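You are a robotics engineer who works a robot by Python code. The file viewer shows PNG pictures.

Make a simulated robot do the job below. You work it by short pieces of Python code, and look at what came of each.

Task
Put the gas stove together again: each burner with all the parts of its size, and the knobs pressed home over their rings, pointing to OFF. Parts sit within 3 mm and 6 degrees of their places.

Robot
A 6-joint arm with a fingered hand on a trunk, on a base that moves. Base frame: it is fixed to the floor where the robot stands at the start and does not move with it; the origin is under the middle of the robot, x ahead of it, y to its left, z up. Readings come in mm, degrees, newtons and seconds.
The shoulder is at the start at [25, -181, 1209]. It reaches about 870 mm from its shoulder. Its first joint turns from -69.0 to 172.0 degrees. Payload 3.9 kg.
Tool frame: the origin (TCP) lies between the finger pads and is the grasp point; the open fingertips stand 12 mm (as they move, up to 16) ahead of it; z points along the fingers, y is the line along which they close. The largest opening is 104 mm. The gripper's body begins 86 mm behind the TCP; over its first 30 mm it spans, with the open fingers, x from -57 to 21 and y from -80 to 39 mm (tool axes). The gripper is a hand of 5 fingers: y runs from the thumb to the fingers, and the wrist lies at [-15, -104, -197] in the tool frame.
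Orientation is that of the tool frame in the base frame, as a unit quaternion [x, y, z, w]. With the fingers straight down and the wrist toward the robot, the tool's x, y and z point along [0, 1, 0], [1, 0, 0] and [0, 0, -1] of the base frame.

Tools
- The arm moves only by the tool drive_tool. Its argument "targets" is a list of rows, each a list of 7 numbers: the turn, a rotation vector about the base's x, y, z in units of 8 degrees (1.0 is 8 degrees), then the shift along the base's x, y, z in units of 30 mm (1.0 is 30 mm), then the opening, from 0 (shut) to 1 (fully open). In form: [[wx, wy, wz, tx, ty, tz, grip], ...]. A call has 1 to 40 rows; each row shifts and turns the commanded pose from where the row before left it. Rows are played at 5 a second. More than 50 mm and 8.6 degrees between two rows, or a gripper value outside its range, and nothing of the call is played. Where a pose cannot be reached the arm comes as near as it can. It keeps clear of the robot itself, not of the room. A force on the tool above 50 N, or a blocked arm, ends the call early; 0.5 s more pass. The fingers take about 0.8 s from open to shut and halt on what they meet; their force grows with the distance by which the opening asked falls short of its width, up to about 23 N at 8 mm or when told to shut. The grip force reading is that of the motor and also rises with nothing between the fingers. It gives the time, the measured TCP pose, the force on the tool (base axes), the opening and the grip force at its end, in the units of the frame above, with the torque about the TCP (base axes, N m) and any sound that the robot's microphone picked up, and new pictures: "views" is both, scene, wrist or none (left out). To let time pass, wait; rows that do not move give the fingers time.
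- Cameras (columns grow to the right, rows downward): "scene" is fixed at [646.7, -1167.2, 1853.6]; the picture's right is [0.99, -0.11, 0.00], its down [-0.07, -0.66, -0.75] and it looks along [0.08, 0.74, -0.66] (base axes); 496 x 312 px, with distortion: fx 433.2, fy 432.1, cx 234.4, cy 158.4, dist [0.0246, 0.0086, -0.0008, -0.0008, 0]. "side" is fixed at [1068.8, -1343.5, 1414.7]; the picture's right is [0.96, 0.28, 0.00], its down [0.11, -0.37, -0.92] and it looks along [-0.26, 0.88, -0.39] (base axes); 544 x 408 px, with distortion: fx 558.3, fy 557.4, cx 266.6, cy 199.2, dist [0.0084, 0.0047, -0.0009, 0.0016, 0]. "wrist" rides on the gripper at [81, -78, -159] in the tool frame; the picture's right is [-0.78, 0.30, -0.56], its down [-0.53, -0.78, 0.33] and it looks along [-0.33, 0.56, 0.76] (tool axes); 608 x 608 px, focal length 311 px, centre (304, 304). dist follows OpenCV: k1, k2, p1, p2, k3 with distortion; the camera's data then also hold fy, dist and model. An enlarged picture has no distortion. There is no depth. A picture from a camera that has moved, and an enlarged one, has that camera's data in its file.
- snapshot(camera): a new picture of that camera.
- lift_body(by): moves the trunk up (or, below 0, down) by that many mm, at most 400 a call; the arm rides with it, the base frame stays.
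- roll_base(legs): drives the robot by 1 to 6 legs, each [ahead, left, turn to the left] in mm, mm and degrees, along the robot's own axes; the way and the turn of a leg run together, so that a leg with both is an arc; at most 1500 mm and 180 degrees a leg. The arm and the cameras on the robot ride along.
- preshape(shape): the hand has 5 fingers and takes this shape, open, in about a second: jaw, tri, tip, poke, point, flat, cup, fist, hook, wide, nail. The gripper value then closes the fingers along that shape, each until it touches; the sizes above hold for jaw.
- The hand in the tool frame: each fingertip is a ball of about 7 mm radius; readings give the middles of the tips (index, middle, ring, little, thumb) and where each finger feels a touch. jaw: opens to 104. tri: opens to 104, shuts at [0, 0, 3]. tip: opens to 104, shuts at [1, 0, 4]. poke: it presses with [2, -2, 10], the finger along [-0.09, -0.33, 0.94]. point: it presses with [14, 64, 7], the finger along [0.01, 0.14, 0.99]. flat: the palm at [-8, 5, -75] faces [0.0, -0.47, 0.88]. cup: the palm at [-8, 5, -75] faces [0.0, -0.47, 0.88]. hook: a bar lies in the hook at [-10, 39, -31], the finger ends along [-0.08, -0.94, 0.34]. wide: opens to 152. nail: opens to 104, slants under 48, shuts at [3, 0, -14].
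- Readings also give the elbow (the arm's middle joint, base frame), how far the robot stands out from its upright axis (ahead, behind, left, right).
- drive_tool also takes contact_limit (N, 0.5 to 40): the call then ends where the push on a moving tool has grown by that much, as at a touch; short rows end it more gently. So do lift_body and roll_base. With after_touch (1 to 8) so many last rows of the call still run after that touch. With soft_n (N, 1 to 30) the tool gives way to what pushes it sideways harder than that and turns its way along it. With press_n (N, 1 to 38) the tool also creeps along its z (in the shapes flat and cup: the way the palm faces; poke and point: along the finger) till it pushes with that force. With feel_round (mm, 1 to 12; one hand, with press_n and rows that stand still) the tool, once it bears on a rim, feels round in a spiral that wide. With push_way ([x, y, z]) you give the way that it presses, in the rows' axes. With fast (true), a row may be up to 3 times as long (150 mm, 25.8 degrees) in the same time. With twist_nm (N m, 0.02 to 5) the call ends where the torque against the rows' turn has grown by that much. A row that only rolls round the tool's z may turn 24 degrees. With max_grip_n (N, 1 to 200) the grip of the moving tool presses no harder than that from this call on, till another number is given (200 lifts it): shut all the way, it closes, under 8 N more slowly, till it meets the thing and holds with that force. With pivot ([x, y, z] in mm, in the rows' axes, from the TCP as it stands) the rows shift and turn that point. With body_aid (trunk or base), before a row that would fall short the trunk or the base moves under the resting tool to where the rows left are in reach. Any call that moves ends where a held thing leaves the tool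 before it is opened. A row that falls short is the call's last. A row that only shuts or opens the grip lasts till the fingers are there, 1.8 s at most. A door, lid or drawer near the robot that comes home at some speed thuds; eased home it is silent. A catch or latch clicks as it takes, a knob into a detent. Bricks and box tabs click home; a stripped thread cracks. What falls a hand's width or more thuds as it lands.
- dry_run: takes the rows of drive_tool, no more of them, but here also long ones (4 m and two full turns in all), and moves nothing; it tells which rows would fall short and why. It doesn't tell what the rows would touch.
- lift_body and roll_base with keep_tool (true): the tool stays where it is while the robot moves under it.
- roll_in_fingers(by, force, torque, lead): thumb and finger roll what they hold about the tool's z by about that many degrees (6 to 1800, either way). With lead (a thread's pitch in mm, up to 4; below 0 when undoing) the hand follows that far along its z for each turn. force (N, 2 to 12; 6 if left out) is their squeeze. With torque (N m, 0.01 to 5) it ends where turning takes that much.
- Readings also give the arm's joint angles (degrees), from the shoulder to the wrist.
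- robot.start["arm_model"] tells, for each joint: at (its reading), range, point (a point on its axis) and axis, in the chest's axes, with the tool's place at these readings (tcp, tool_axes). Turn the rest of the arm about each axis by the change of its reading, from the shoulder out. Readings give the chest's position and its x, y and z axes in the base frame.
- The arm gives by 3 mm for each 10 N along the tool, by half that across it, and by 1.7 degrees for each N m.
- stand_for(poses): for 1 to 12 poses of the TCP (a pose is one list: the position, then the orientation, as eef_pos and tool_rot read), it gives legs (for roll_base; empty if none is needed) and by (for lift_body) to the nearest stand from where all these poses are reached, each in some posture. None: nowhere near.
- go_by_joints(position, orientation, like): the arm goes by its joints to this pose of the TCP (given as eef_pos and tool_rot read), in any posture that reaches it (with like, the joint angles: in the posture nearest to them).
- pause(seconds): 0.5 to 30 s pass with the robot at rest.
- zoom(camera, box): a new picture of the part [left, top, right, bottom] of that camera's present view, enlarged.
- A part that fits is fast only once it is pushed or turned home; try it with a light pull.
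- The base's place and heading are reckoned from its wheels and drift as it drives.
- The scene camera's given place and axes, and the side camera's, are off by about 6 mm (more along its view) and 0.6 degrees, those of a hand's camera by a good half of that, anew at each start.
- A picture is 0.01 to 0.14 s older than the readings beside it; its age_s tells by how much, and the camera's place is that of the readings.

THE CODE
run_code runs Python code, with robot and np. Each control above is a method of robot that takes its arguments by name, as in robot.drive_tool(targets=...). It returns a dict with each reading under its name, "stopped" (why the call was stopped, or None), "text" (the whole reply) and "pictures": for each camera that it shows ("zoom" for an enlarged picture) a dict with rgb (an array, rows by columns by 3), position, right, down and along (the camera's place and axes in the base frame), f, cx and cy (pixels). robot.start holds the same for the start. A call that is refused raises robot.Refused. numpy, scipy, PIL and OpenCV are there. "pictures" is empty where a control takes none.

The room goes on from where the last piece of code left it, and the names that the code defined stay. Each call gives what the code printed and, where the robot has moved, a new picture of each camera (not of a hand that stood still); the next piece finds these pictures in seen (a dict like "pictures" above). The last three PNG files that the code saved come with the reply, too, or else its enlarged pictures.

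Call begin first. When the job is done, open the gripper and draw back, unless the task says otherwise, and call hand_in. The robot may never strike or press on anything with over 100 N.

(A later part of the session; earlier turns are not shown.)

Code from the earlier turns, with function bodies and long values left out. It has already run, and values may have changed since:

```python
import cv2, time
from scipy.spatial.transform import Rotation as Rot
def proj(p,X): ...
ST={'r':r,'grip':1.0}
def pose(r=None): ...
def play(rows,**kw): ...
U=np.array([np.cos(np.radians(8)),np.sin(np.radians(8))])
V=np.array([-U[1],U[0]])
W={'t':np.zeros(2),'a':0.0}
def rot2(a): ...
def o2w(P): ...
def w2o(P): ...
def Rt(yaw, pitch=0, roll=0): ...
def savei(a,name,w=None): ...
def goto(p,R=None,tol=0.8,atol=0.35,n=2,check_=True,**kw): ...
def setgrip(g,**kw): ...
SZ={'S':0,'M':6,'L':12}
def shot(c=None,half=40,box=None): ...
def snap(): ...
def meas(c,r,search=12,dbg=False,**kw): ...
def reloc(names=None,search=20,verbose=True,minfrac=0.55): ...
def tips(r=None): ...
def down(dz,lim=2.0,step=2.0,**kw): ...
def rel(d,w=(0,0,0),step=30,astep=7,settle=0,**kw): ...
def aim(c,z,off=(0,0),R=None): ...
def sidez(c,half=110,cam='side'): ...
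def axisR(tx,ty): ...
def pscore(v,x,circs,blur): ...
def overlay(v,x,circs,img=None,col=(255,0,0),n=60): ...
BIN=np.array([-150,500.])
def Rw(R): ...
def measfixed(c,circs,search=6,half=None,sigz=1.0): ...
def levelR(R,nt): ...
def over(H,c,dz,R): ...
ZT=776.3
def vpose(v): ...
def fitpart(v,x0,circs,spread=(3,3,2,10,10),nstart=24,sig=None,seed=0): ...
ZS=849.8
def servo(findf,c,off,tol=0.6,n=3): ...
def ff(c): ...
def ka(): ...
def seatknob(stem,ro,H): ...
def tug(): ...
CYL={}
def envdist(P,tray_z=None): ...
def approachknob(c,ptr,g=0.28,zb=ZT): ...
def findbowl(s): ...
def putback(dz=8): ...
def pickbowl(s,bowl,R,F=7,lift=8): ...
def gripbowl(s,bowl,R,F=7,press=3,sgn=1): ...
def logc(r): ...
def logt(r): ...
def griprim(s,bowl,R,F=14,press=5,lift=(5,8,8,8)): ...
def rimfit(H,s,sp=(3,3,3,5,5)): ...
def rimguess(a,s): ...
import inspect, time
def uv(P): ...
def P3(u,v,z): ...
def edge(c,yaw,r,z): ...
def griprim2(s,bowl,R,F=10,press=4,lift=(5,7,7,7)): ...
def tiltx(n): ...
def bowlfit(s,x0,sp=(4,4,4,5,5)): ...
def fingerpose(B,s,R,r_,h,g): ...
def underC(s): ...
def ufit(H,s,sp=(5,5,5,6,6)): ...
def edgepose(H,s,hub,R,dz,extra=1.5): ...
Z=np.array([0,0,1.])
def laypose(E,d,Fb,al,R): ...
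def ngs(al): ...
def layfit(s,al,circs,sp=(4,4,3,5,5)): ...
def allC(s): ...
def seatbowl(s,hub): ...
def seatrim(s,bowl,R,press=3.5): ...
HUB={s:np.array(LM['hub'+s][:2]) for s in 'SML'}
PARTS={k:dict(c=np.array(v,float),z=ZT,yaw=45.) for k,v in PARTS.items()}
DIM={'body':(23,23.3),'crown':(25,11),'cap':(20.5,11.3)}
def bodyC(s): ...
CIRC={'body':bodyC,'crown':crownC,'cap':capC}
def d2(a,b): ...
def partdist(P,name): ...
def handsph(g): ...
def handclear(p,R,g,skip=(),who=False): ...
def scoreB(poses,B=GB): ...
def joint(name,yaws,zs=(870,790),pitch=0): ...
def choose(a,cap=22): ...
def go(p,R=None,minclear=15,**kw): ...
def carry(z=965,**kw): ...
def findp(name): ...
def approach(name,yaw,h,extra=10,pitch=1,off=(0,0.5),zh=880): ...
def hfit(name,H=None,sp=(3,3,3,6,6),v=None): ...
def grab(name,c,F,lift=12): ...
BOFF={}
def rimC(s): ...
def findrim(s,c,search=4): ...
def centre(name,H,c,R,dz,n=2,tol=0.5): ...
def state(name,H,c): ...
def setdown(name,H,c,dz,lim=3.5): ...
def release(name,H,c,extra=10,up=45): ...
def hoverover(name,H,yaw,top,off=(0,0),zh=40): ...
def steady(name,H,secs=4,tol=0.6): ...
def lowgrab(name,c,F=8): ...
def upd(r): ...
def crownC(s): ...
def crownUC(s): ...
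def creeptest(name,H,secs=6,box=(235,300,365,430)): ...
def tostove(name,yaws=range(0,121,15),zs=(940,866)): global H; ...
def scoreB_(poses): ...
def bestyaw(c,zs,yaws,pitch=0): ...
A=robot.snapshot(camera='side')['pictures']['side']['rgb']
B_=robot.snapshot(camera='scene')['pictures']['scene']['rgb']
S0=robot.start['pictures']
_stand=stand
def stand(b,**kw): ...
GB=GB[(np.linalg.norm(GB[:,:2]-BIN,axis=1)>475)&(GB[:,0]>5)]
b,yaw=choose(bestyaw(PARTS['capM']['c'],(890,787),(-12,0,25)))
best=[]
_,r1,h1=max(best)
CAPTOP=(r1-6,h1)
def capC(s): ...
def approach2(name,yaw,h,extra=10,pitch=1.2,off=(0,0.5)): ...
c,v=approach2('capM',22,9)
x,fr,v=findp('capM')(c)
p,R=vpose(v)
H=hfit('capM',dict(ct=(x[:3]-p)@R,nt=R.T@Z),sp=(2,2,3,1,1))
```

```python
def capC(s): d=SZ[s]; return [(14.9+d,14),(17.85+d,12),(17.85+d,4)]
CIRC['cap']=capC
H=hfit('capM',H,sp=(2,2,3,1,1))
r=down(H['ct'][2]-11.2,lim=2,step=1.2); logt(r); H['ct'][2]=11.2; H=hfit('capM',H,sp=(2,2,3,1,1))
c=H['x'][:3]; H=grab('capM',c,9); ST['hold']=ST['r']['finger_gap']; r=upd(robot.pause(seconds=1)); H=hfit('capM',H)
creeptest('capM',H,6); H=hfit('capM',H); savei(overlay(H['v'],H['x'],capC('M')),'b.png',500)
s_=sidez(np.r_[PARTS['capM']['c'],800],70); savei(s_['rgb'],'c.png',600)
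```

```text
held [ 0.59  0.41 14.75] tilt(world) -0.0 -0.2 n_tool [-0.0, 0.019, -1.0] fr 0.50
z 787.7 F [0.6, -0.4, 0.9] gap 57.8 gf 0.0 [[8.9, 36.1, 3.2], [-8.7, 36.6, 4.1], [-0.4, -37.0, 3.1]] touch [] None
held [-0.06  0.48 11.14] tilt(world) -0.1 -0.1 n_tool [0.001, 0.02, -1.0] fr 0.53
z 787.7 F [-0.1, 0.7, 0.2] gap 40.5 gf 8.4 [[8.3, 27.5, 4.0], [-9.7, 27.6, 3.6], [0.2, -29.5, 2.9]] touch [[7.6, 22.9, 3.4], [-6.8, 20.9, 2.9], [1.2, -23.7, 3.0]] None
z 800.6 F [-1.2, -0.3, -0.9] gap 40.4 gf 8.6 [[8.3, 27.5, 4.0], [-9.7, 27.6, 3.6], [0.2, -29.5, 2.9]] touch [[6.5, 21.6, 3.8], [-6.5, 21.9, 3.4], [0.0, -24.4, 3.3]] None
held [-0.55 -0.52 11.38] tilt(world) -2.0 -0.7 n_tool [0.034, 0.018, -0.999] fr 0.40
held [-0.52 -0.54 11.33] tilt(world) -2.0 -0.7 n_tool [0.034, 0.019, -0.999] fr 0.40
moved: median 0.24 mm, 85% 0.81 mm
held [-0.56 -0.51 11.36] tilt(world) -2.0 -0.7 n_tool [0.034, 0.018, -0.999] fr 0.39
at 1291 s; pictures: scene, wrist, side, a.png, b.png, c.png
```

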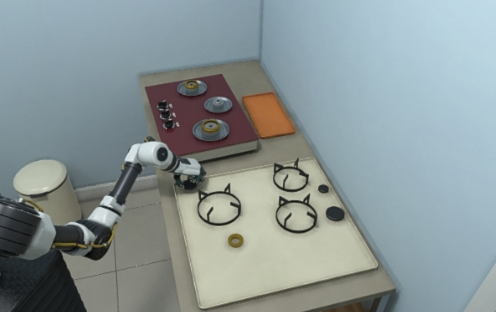

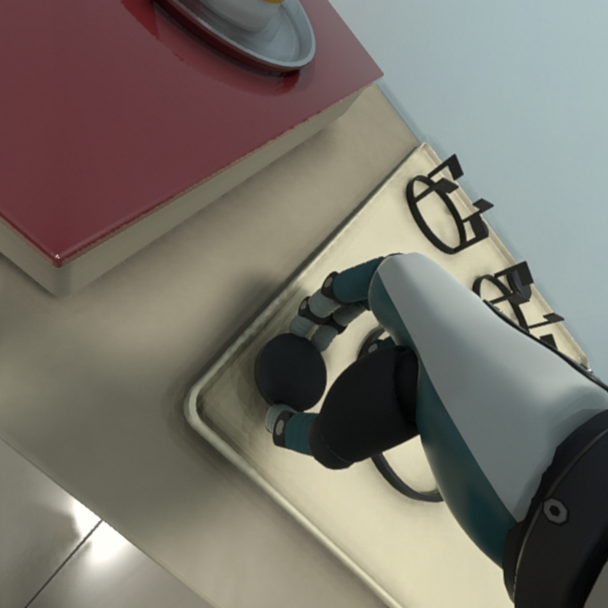

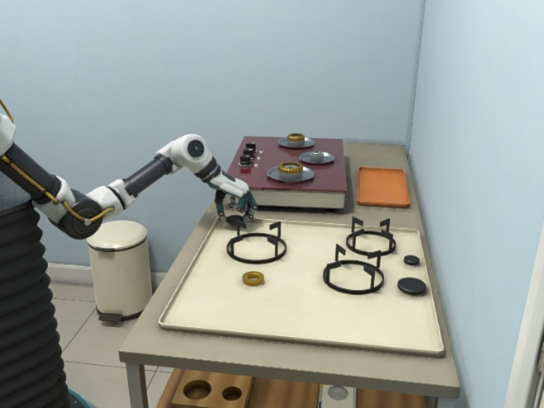

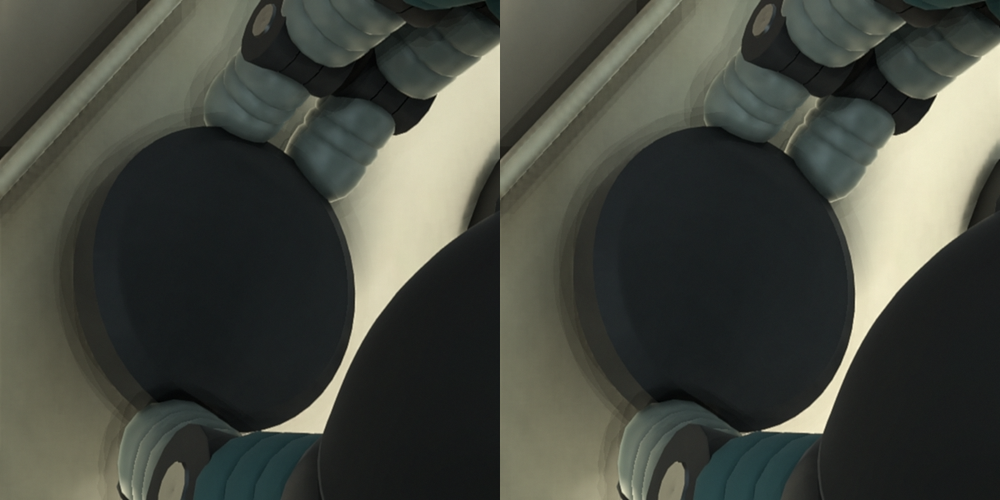

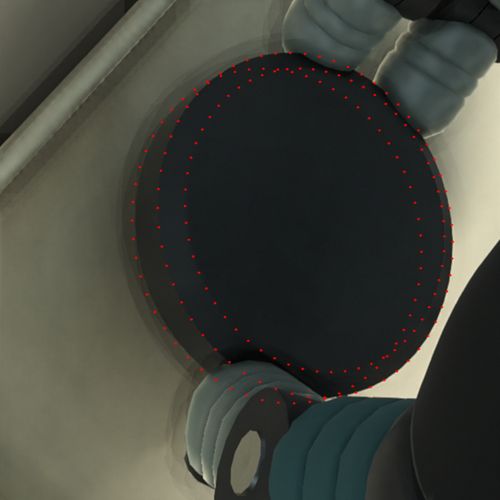

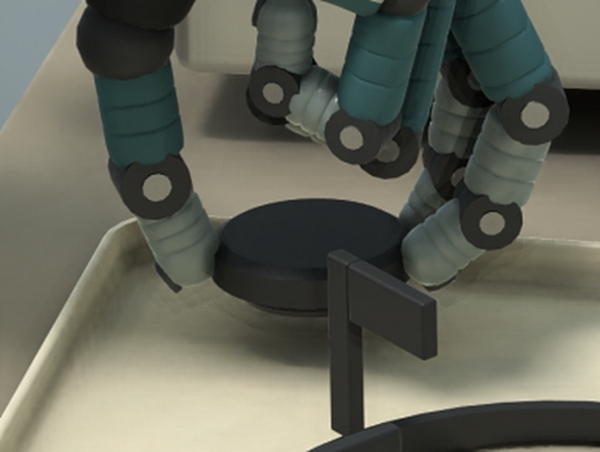

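```python
PARTS.pop('capM')
r=rel((0,0,60),step=12); H=hfit('capM',H,sp=(1.5,1.5,1.5,3,3)); H0=H
def tostove(name,yaws=range(0,121,15),zs=(940,866)):
    s=name[-1]; b,yaw=choose(bestyaw(HUB[s],zs,yaws)); carry(step=25,astep=4); r=stand(b,held=(60,25)); return yaw
yaw=tostove('capM',zs=(960,890)); c,R=hoverover('capM',H,yaw,ZS+33,off=BOFF['M'],zh=35)
H,c=centre('capM',H,c,R,5)
```

```text
held [ 0.03 -0.48 11.32] tilt(world) 1.7 0.8 n_tool [-0.032, 0.025, -0.999] fr 0.36
choose [ 188. -186.   70.] score 23 yaw 75 [ 61.   0.   0.  53.   4. -73.  -5.]
stand [ 189.6 -193.    69.1] u 161 sweep 34 41 None gap 40.2 gf 9.3
bowl [697.92 360.82 850.73] fr 0.53
held [-0.81  0.3  11.07] tilt(world) 2.2 -4.2 n_tool [0.023, -0.041, -0.999] fr 0.41
  err [ 0.18 -1.55] height over stove 35.3 fr 0.59
held [-0.15 -0.35  6.9 ] tilt(world) 3.1 -7.4 n_tool [0.073, -0.074, -0.995] fr 0.34
  err [ 0.38 -0.  ] height over stove 39.9 fr 0.54
at 1304 s; pictures: scene, wrist, side, a.png
```

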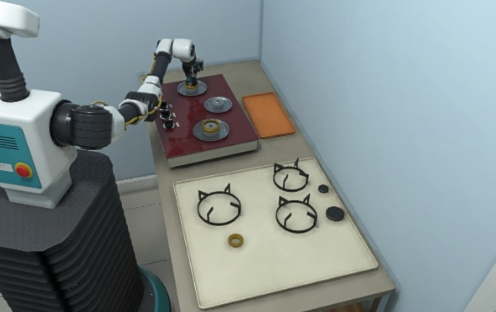

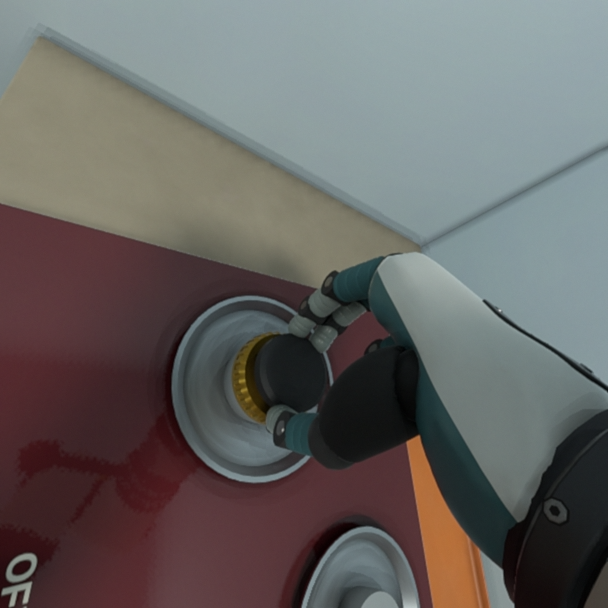

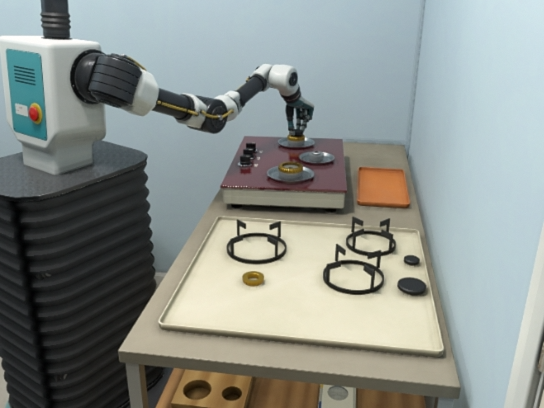

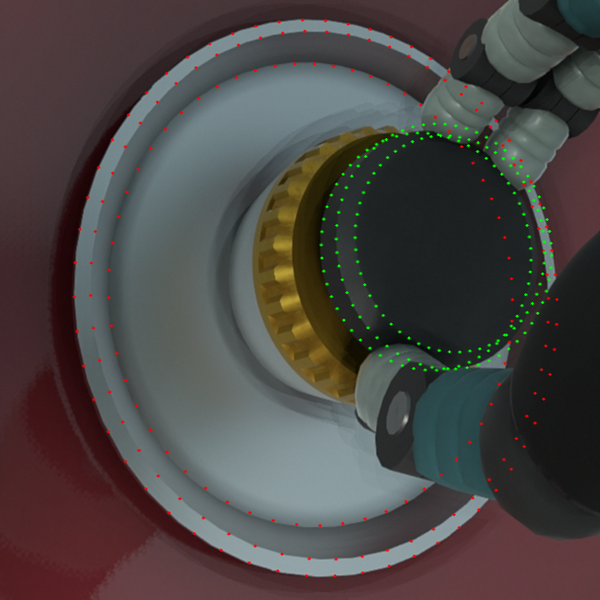

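```python
def capfit(name,H):
    p,R=vpose(snap()); v=shot(p+R@(H['ct']+[0,0,-9]),DIM['cap'][0]+SZ[name[-1]]+10); p,R=vpose(v); n=R@H['nt']; x0=np.r_[p+R@H['ct'],tiltx(n)]
    x,fr=fitpart(v,x0,capC(name[-1]),spread=(1.5,1.5,.3,.3,.3),sig=(3,3,.2,.2,.2),nstart=12); ct=(x[:3]-p)@R; print('cap in hand',ct,'fr %.2f'%fr); savei(overlay(v,x,capC(name[-1])),'b.png',500)
    return dict(H,ct=ct,x=x,v=v)
def centre2(name,H,c,R,dz,n=2,tol=0.5):
    s=name[-1]; r=goto(over(H,c,dz,R),R,n=0,step=8,contact_limit=3)
    for i in range(n+1):
        snap(); x,fr,v=findrim(s,c); p,Rv=vpose(v); hc=p+Rv@H['ct']; c=np.r_[x[:2]+BOFF[s],c[2]]; e=c[:2]-hc[:2]
        print('  err',e,'height over stove %.1f'%(hc[2]-x[2]),'fr %.2f'%fr)
        if np.linalg.norm(e)<tol or i==n: break
        rel(np.r_[e*0.9,0])
    return c
def setdown2(name,H,c,dz,lim=2.5):
    s=name[-1]; z0=pose()[0][2]; r=down(dz,lim=lim,step=1.2); logt(r); snap(); x,fr,v=findrim(s,c); p,Rv=vpose(v); hc=p+Rv@H['ct']
    print('went %.1f'%(z0-pose()[0][2]),'off',hc[:2]-x[:2]-BOFF[s],'height over stove %.1f'%(hc[2]-x[2])); savei(v['rgb'],'a.png',500); return hc[2]-x[2],hc
H=dict(ct=np.array([-0.3,-0.5,11.3]),nt=np.array([0,0.02,-1.]),circs=capC('M')); R=levelR(Rw(Rt(yaw,0)),H['nt'])
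H=capfit('capM',H); c=centre2('capM',H,c,R,4); hz,hc=setdown2('capM',H,c,10)
s_=sidez(np.r_[HUB['M'],880],70); savei(s_['rgb'],'c.png',700)
```

```text
cap in hand [-0.33 -0.91 11.16] fr 0.40
  err [ 0.67 -0.21] height over stove 35.8 fr 0.50
  err [ 1.56 -1.33] height over stove 35.6 fr 0.56
  err [-0.38  0.11] height over stove 35.3 fr 0.54
z 892.6 F [-0.1, 0.2, -0.3] gap 40.5 gf 8.7 [[8.5, 27.7, 4.1], [-8.2, 26.5, 3.7], [0.3, -30.1, 2.9]] touch [[6.9, 21.7, 4.1], [-7.4, 22.4, 4.9], [0.7, -24.2, 3.1]] stopped in row 8: the force on the tool changed by as much as was asked; the commanded pose now lies on the row's line, as far along as the tool got
went 4.9 off [0.52 0.17] height over stove 29.7
at 1307 s; pictures: scene, wrist, side, b.png, a.png, c.png
```

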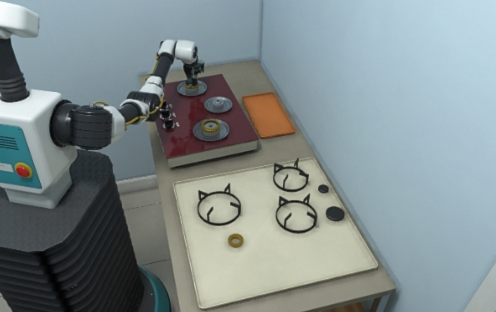

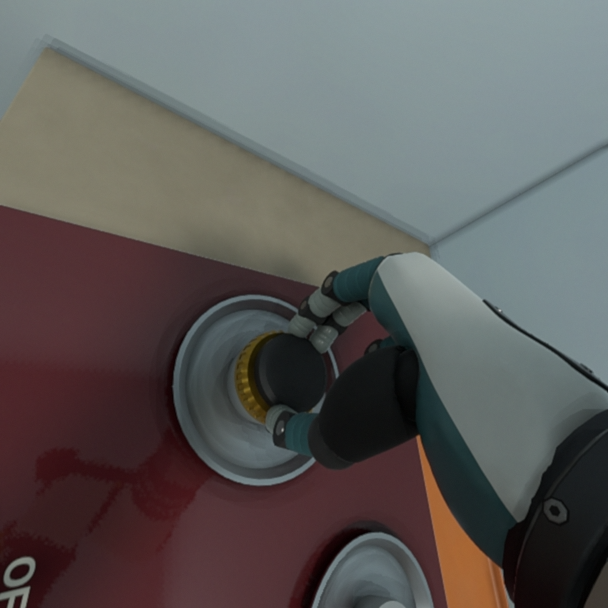

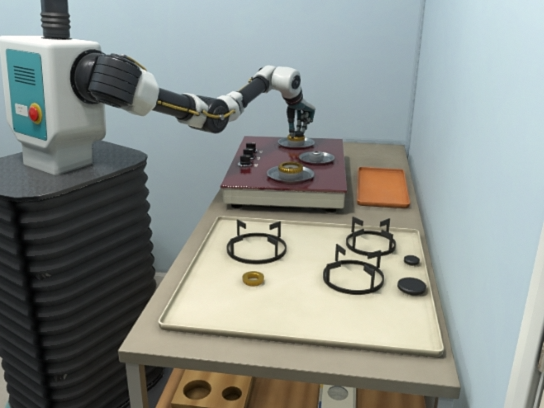

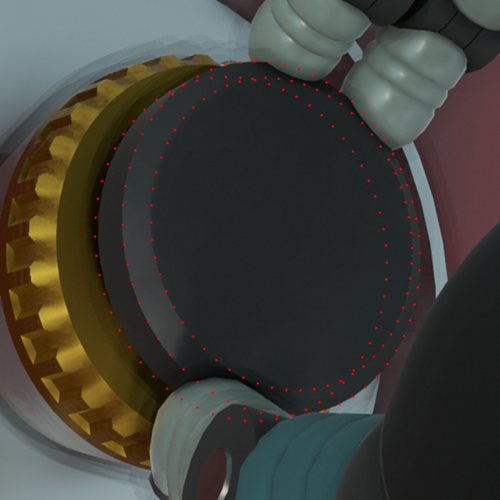

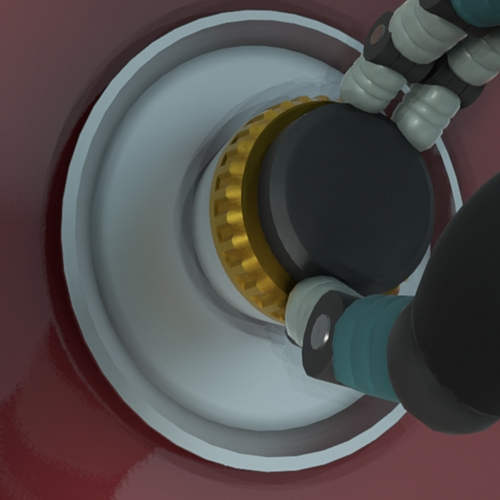

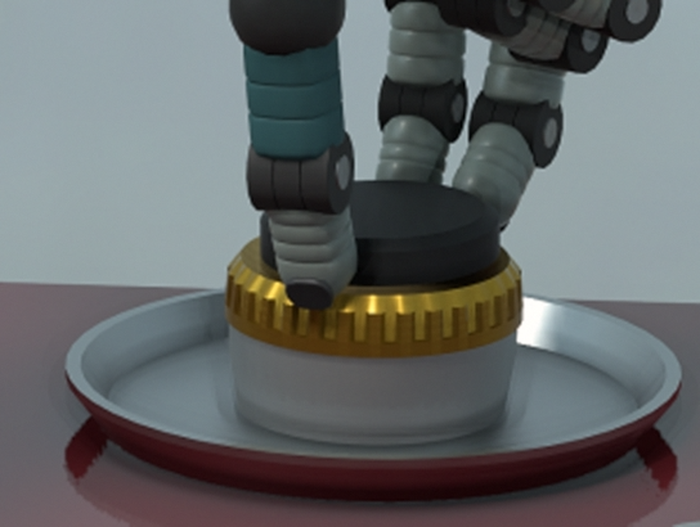

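```python
def releasecap(name,c):
    s=name[-1]; g=(2*(18+SZ[s])+16)/104; ST['hold']=None
    r=play([[0]*6+[g]]*4); logt(r); r=rel((0,0,45),step=9)
    snap(); x,fr,v=findrim(s,c); vv=shot(np.r_[x[:2],ZS+36],34+SZ[s]); xc,fc=fitpart(vv,np.r_[x[:2]+BOFF[s],x[2]+20.9,0,0],[(21+SZ[s],12)],spread=(1.5,1.5,.5,.05,.05),sig=(5,5,.3,.05,.05),nstart=8)
    xp,fp=fitpart(vv,np.r_[x[:2]+BOFF[s],x[2]+28.9,0,0],capC(s),spread=(2,2,2,3,3),sig=(4,4,3,5,5))
    print(name,'off',xp[:2]-x[:2]-BOFF[s],'height over stove %.1f'%(xp[2]-x[2]),'tilt',xp[3:],'fr %.2f'%fp,'crown off',xc[:2]-x[:2]-BOFF[s])
    PARTS[name]=dict(c=HUB[s].copy(),z=ZS+29); savei(overlay(vv,xp,capC(s)),'a.png',500); CYL[s]=(HUB[s],58+SZ[s],895)
    s_=sidez(np.r_[HUB[s],875],70); savei(s_['rgb'],'b.png',800)
releasecap('capM',c)
for n in ('capL','capS'):
    g=(2*(18+SZ[n[-1]])+10)/104
    print(n,[(y,)+tuple(int(o) if i==0 else o for i,o in enumerate(handclear(np.r_[PARTS[n]['c'],ZT+11.5],Rt(y),g,(n,),True))) for y in range(-90,121,15)])
```

```text
z 892.8 F [0.5, -0.8, 0.7] gap 63.1 gf 0.0 [[9.1, 39.7, 3.9], [-8.9, 38.8, 3.0], [-0.3, -39.7, 3.7]] touch [] None
capM off [-0.   -0.28] height over stove 28.9 tilt [ 0.04 -0.06] fr 0.47 crown off [1.68 0.31]
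capL [(-90, -65, 'wall'), (-75, -44, 'wall'), (-60, -19, 'wall'), (-45, -7, 'trayrim'), (-30, -5, 'trayrim'), (-15, -8, 'trayrim'), (0, -6, 'wall'), (15, -6, 'wall'), (30, -7, 'trayrim'), (45, -4, 'trayrim'), (60, -8, 'trayrim'), (75, -5, 'wall'), (90, -2, 'wall'), (105, -5, 'wall'), (120, -10, 'wall')]
capS [(-90, -74, 'wall'), (-75, -54, 'wall'), (-60, -29, 'wall'), (-45, -8, 'trayrim'), (-30, -6, 'wall'), (-15, -11, 'wall'), (0, -12, 'wall'), (15, -12, 'wall'), (30, -11, 'wall'), (45, -10, 'wall'), (60, -14, 'wall'), (75, -15, 'wall'), (90, -11, 'wall'), (105, -15, 'wall'), (120, -20, 'wall')]
at 1311 s; pictures: scene, wrist, side, a.png, b.png
```

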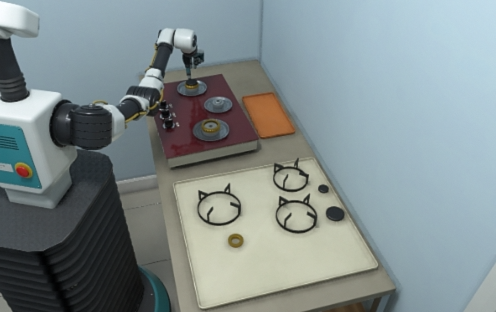

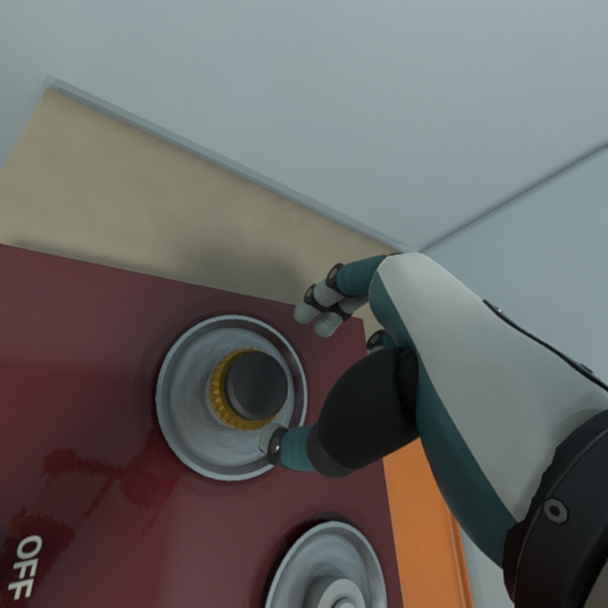

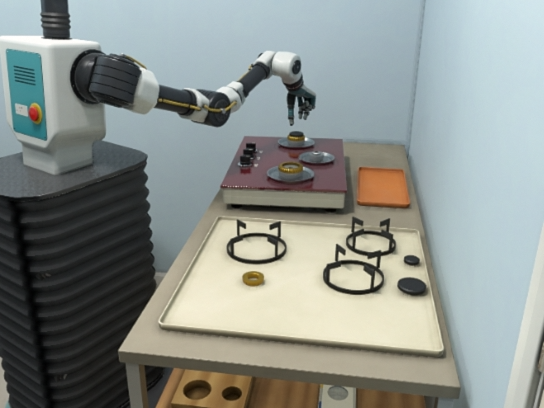

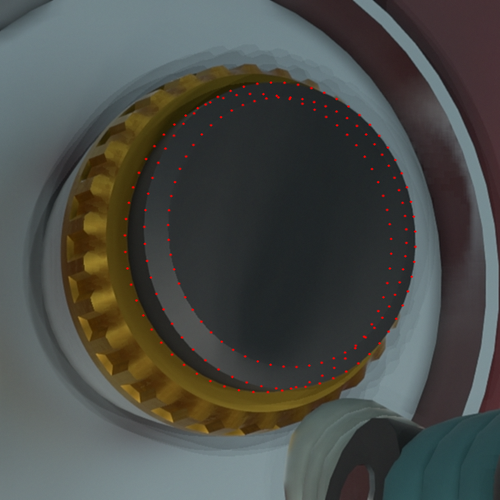

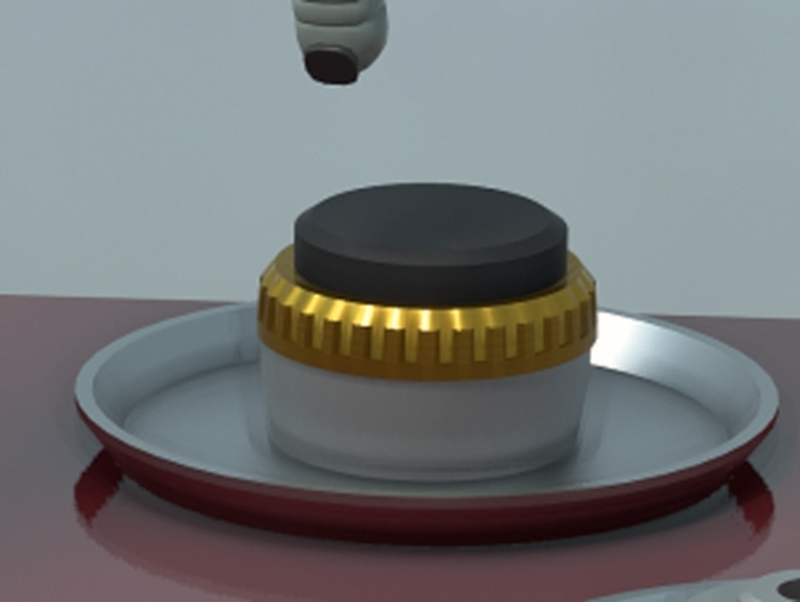

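```python
def pinchxy(c,s,psi,r_=44): a=np.radians(psi-90); return np.array(c[:2])+(r_+SZ[s])*np.array([np.cos(a),np.sin(a)])
r=carry(); b,yaw=choose(bestyaw(pinchxy(PARTS['supM']['c'],'M',45),(940,826),(45,))); r=stand(b,held=(60,15))
setgrip(0.25); r=go(w2o(np.r_[pinchxy(PARTS['supM']['c'],'M',45),930]),Rw(Rt(45,5))); r=goto(w2o(np.r_[pinchxy(PARTS['supM']['c'],'M',45),880]),Rw(Rt(45,0)),n=0)
def supC(s): d=SZ[s]; return [(56.8+d,9),(60.8+d,9),(60.8+d,0),(56.8+d,0)]
snap(); c=w2o(np.r_[PARTS['supM']['c'],ZT]); v=shot(c+[0,0,25],100); x,fr=fitpart(v,np.r_[c,0,0],supC('M'),spread=(15,15,1,.05,.05),sig=(20,20,1,.05,.05)); print(x,fr)
savei(overlay(v,x,supC('M')),'a.png',900)
```

```text
choose [ 197. -255.   40.] score 23 yaw 45 [ 38.  43.   0.  66.  50. -70. -22.]
stand [ 205.3 -258.3   40.7] u 167 sweep 47 47 None gap 63.1 gf 0.1
[ 931.66 -354.54  775.2    -0.      0.  ] 0.22708333333333333
at 1320 s; pictures: scene, wrist, side, a.png
```

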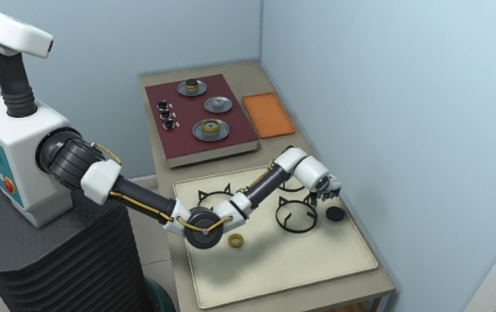

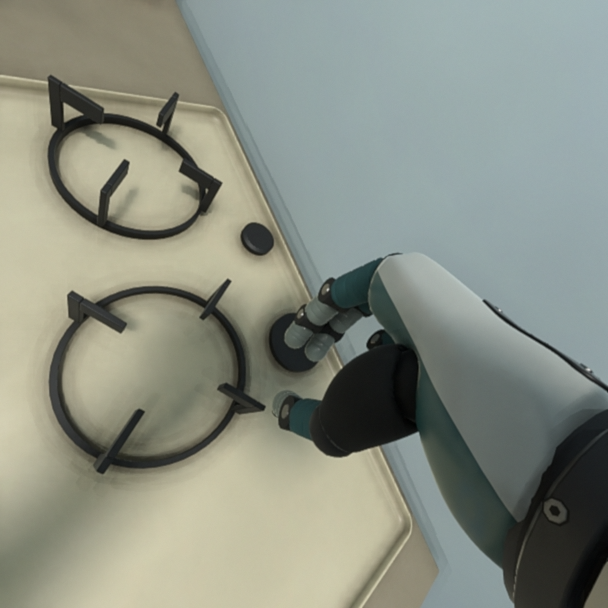

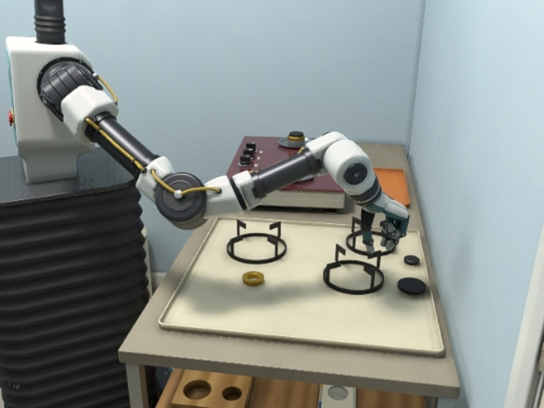

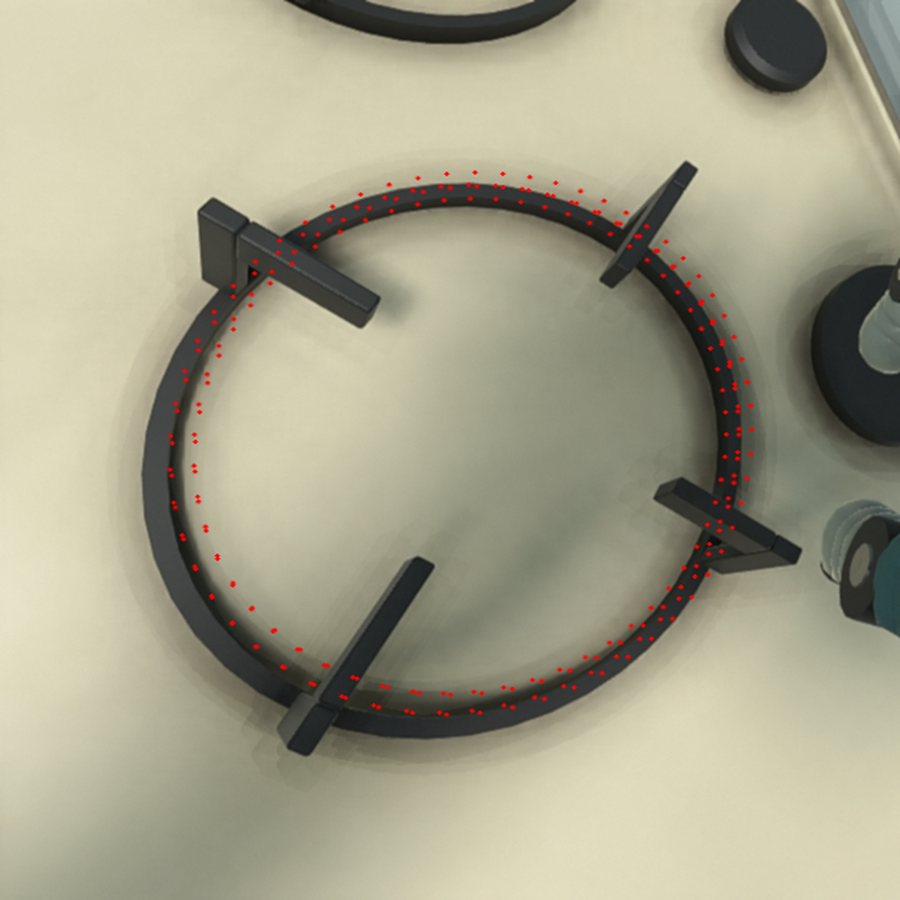

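```python
SD=dict(ri=56.8,ro=60.8,h=9.,p0=56.,p1=64.,pt=4.5,a0=30.5,az=41.,top=55.,at=4.)
def supboxes(s,D=None):
    D=D or SD; d=SZ[s]; out=[]; t=np.linspace(0,2*np.pi,41)
    for a,b in zip(t[:-1],t[1:]): out.append([[r_*np.cos(q),r_*np.sin(q),z] for r_ in (D['ri']+d,D['ro']+d) for q in (a,b) for z in (0,D['h'])])
    for j in range(4):
        e=np.array([np.cos(j*np.pi/2),np.sin(j*np.pi/2),0]); t_=np.array([-e[1],e[0],0])
        for r0,r1,z0,z1,th in ((D['p0'],D['p1'],D['h']-2,D['top'],D['pt']),(D['a0'],D['p0'],D['az'],D['top'],D['at'])):
            out.append([e*(r_+d)+t_*w*th/2+Z*z for r_ in (r0,r1) for w in (-1,1) for z in (z0,z1)])
    return np.array(out,float)
def supR(x): return axisR(x[3],x[4])@Rot.from_euler('z',x[5],degrees=True).as_matrix()
def supmask(v,x,Bx):
    n=v['rgb'].shape[0]; u=proj(v,Bx.reshape(-1,3)@supR(x).T+x[:3]).reshape(-1,8,2); m=np.zeros((2*n,2*n),np.uint8)
    for q in np.round((2*u-0.5)*16).astype(np.int32): cv2.fillConvexPoly(m,cv2.convexHull(q),255,cv2.LINE_8,4)
    m=cv2.erode(m,np.ones((2,2),np.uint8)) if False else m
    return cv2.resize(m,(n,n),interpolation=cv2.INTER_AREA).astype(np.float32)/255
def darkmap(v):
    I=cv2.GaussianBlur(v['rgb'].astype(np.float32),(0,0),0.7); R_,G,B_=I[...,0],I[...,1],I[...,2]
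    return np.clip((100-I.max(2))/25,0,1)*np.clip((9-(R_-B_))/8,0,1)*np.clip((22-(G-R_))/8,0,1) if v.get('onstove') else np.clip((112-I.mean(2))/45,0,1)
def supfit(v,x0,s,sp=(4,4,1,1,1,3),D=None,dims=(),wmask=None,blurs=(6,2,1)):
    Dm=darkmap(v); x0=np.array(x0,float); sp=np.array(sp,float); D=dict(D or SD); y0=np.r_[x0,[D[k] for k in dims]]; sg=np.r_[sp,np.full(len(dims),2.)]; y=y0.copy()
    for bl in blurs:
        Db=cv2.GaussianBlur(Dm,(0,0),bl); m0=supmask(v,y[:6],supboxes(s,dict(D,**dict(zip(dims,y[6:])))))
        w=cv2.dilate((m0>0).astype(np.uint8),np.ones((int(4*bl+5),)*2,np.uint8))>0
        if wmask is not None: w&=wmask
        ii=np.flatnonzero(w)[::3]; Bx=supboxes(s,D)
        def f(y):
            m=supmask(v,y[:6],supboxes(s,dict(D,**dict(zip(dims,y[6:])))) if dims else Bx); return np.r_[(cv2.GaussianBlur(m,(0,0),bl)-Db).ravel()[ii],0.5*(y-y0)/sg]
        st=np.minimum(0.25,sg/3)
        for it in range(7):
            r0=f(y); J=np.stack([(f(y+st[k]*np.eye(len(y))[k])-f(y-st[k]*np.eye(len(y))[k]))/(2*st[k]) for k in range(len(y))],1); wt=1/np.sqrt(1+(r0/0.4)**2); wt[-len(y):]=1
            dy=-np.linalg.lstsq(J*wt[:,None],r0*wt,rcond=None)[0]; y=y+dy
            if np.abs(dy).max()<0.04: break
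    m=supmask(v,y[:6],supboxes(s,dict(D,**dict(zip(dims,y[6:]))))); ww=np.ones_like(m) if wmask is None else wmask
    return y,(m*Dm*ww).sum()/(m*ww).sum(),m
def supover(v,m):
    img=v['rgb'].copy(); e=cv2.morphologyEx((m>0.5).astype(np.uint8),cv2.MORPH_GRADIENT,np.ones((2,2),np.uint8))>0; img[e]=(0,255,0); return img
t0=time.time(); y,fr,m=supfit(v,np.r_[x[:2],ZT,0,0,45-W['a']],'M',sp=(6,6,.3,.1,.1,5),blurs=(10,4,1.5)); print(y,fr,time.time()-t0)
y,fr,m=supfit(v,y,'M',sp=(6,6,.3,.1,.1,5),dims=list(SD),blurs=(2,1)); print(y[:6],dict(zip(SD,np.round(y[6:],2))),fr,time.time()-t0); savei(supover(v,m),'a.png',1000)
```

```text
[ 926.84 -356.79  775.38    0.33   -0.47   37.76] 0.9519472 1.6009068489074707
[ 927.71 -356.5   776.52    0.31   -0.36   37.76] {'ri': np.float64(55.53), 'ro': np.float64(62.14), 'h': np.float64(3.72), 'p0': np.float64(55.0), 'p1': np.float64(65.67), 'pt': np.float64(3.45), 'a0': np.float64(30.83), 'az': np.float64(36.7), 'top': np.float64(49.81), 'at': np.float64(4.14)} 0.93402934 3.485487937927246
at 1320 s; pictures: a.png
```

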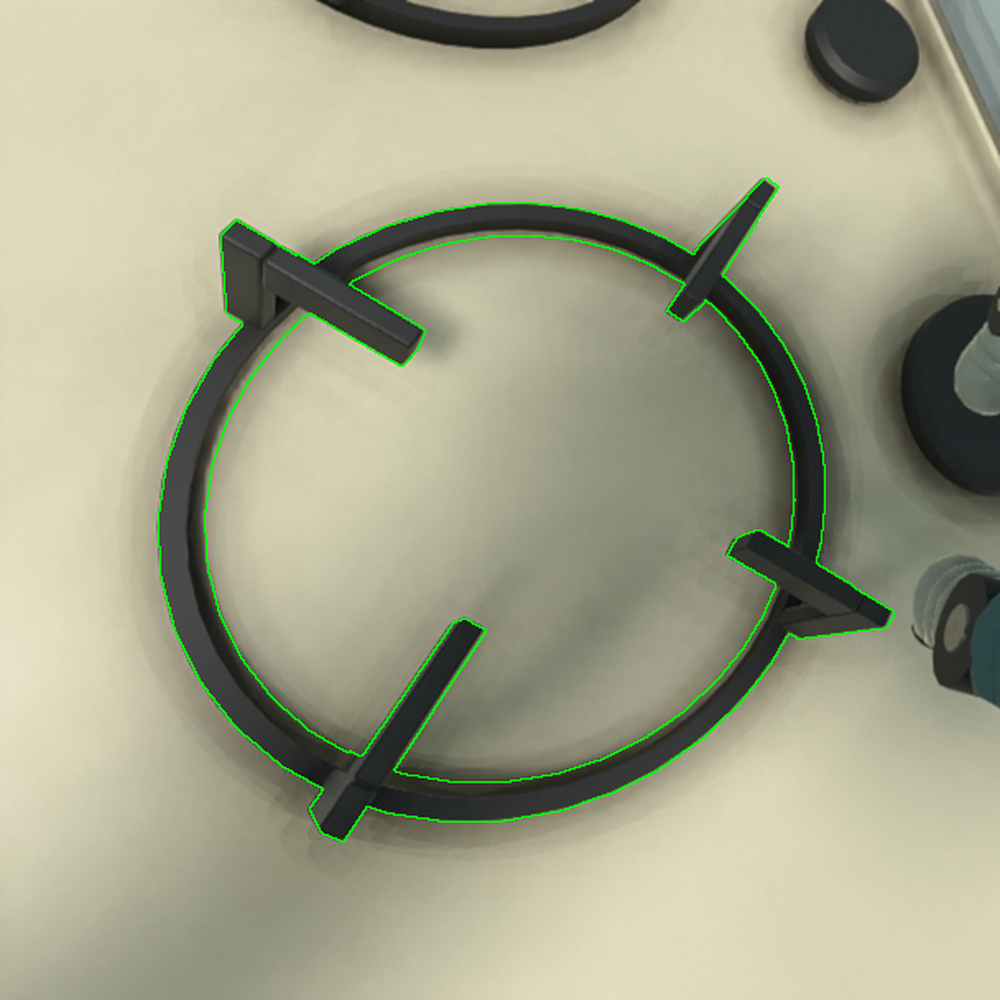

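```python
def darkmap(v):
    I=cv2.GaussianBlur(v['rgb'].astype(np.float32),(0,0),0.7); R_,G,B_=I[...,0],I[...,1],I[...,2]
    return np.clip((9-(R_-B_))/7,0,1)*np.clip((125-I.mean(2))/30,0,1)*np.clip((24-(G-R_))/8,0,1)
y0=y[:6].copy(); y0[2:5]=[ZT,0,0]
y,fr,m=supfit(v,y0,'M',sp=(6,6,.2,.05,.05,5),dims=list(SD),blurs=(2,1)); print(y[:6],{k:round(float(q),2) for k,q in zip(SD,y[6:])},fr)
savei(np.hstack([supover(v,m),np.repeat((darkmap(v)*255).astype(np.uint8)[...,None],3,2)]),'a.png',1200)
y1=y[:6].copy(); psi=y1[5]+W['a']
r=goto(w2o(np.r_[pinchxy(PARTS['supM']['c']+[-20,-20],'M',45),860]),Rw(Rt(45,20)),n=0); snap(); v2=shot(np.r_[y1[:2],ZT+25],95)
y,fr,m=supfit(v2,y1,'M',sp=(2,2,.5,.1,.1,2),dims=list(SD),blurs=(4,2,1)); print(y[:6],{k:round(float(q),2) for k,q in zip(SD,y[6:])},fr); savei(supover(v2,m),'b.png',800)
```

```text
[ 927.78 -356.46  776.42    0.02    0.01   37.67] {'ri': 58.04, 'ro': 61.98, 'h': 3.07, 'p0': 60.89, 'p1': 64.37, 'pt': 1.6, 'a0': 31.39, 'az': 41.41, 'top': 49.39, 'at': 3.44} 0.87145466
[ 929.51 -356.18  776.45   -0.06    0.25   37.85] {'ri': 58.94, 'ro': 61.96, 'h': 4.97, 'p0': 60.24, 'p1': 65.84, 'pt': 1.69, 'a0': 32.11, 'az': 36.76, 'top': 50.05, 'at': 2.56} 0.8334423
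at 1321 s; pictures: scene, wrist, side, a.png, b.png
```

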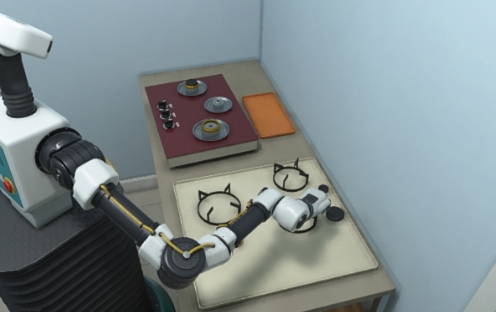

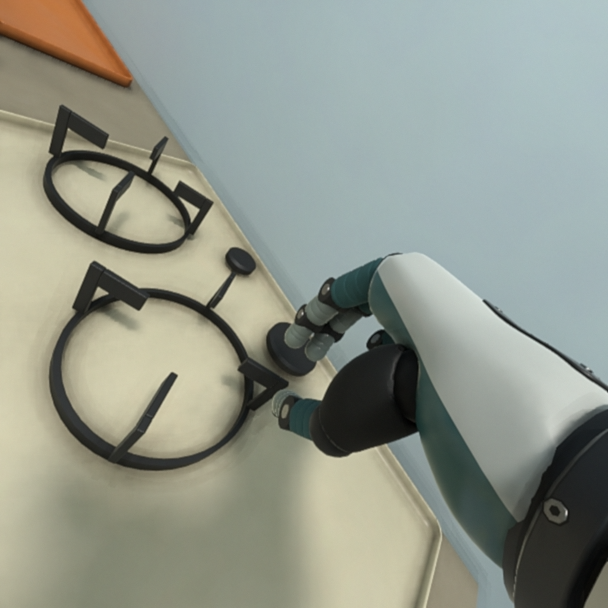

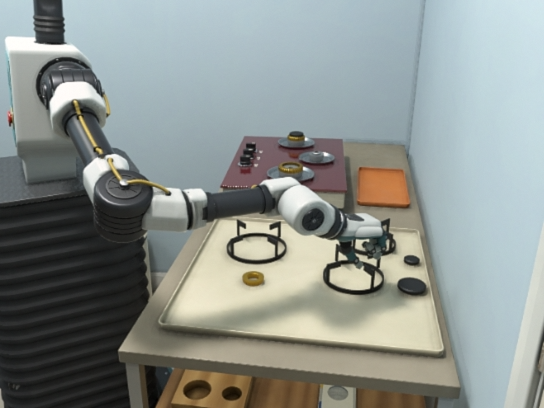

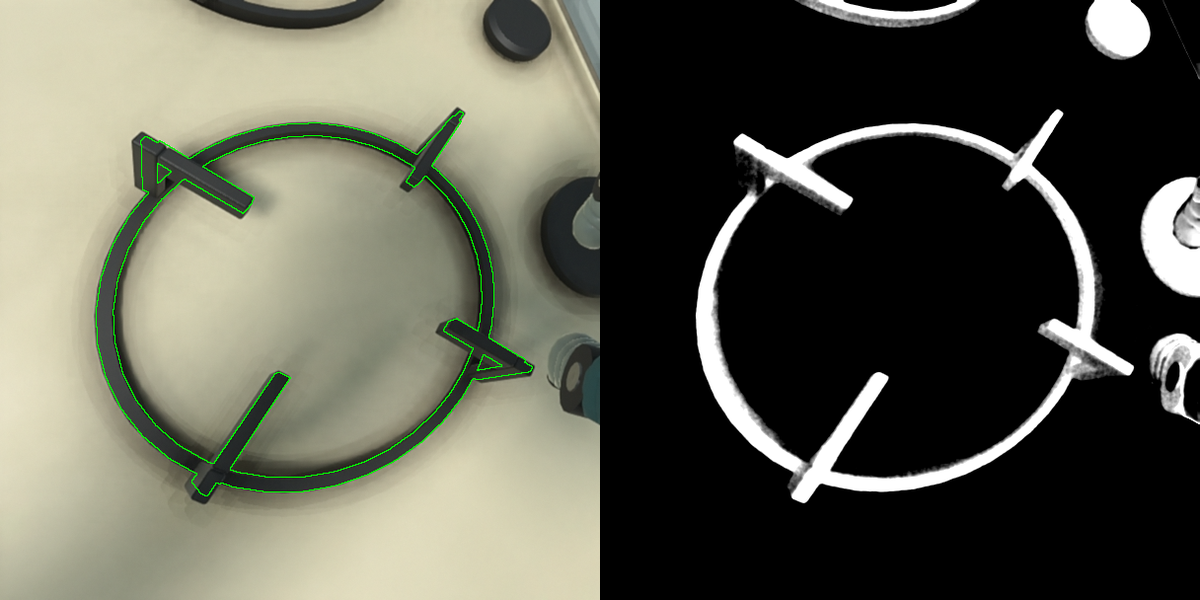

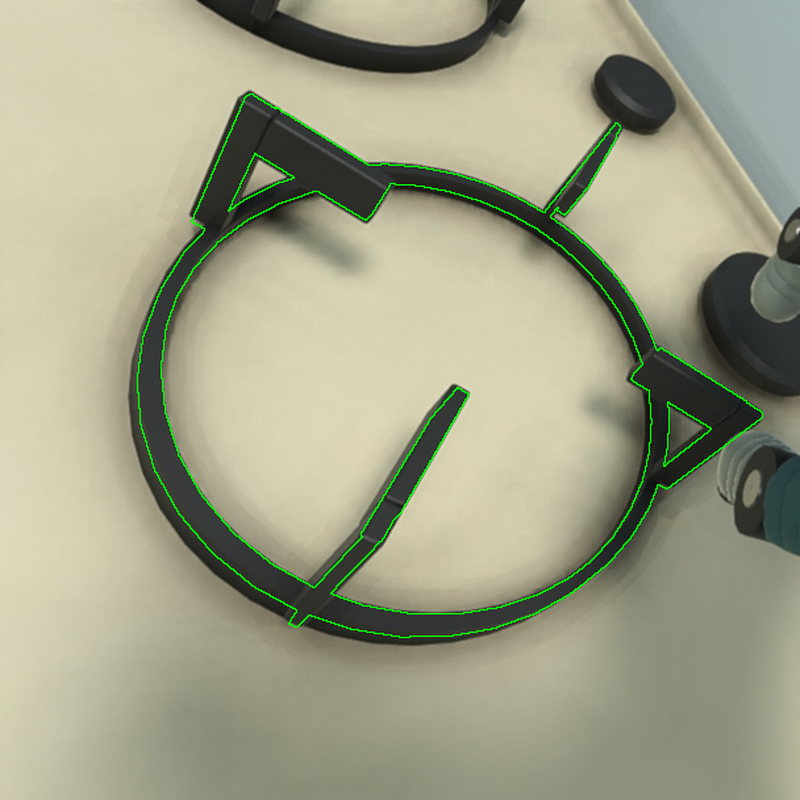

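```python
def darkmap(v):
    I=cv2.GaussianBlur(v['rgb'].astype(np.float32),(0,0),0.7); R_,G,B_=I[...,0],I[...,1],I[...,2]; L=I.mean(2)
    return np.maximum(np.clip((8-(R_-B_))/5,0,1)*np.clip((125-L)/30,0,1),np.clip((78-L)/16,0,1)*np.clip((20-(R_-G))/8,0,1))*np.clip((24-(G-R_))/8,0,1)
SD.update(top=50,az=37,p0=58,p1=65,ro=61.8,h=7,ri=57.5)
for vv,nm in ((v,'a.png'),(v2,'b.png')):
    y,fr,m=supfit(vv,y1,'M',sp=(2,2,.3,.05,.05,2),dims=list(SD),blurs=(3,1.5,1)); print(y[:6],{k:round(float(q),2) for k,q in zip(SD,y[6:])},fr); savei(supover(vv,m),nm,800)
s_=sidez(np.r_[PARTS['supL']['c'],800],100); savei(s_['rgb'],'c.png',1000)
```

```text
[ 928.14 -356.43  776.36    0.04    0.08   37.77] {'ri': 56.24, 'ro': 62.43, 'h': 2.17, 'p0': 55.94, 'p1': 66.35, 'pt': 2.91, 'a0': 31.45, 'az': 33.79, 'top': 47.54, 'at': 3.5} 0.9379532
[ 926.82 -357.8   777.32    0.17   -0.06   37.93] {'ri': 57.13, 'ro': 61.17, 'h': 7.83, 'p0': 57.59, 'p1': 64.79, 'pt': 2.49, 'a0': 30.66, 'az': 38.94, 'top': 52.88, 'at': 2.62} 0.9649256
at 1321 s; pictures: a.png, b.png, c.png
```

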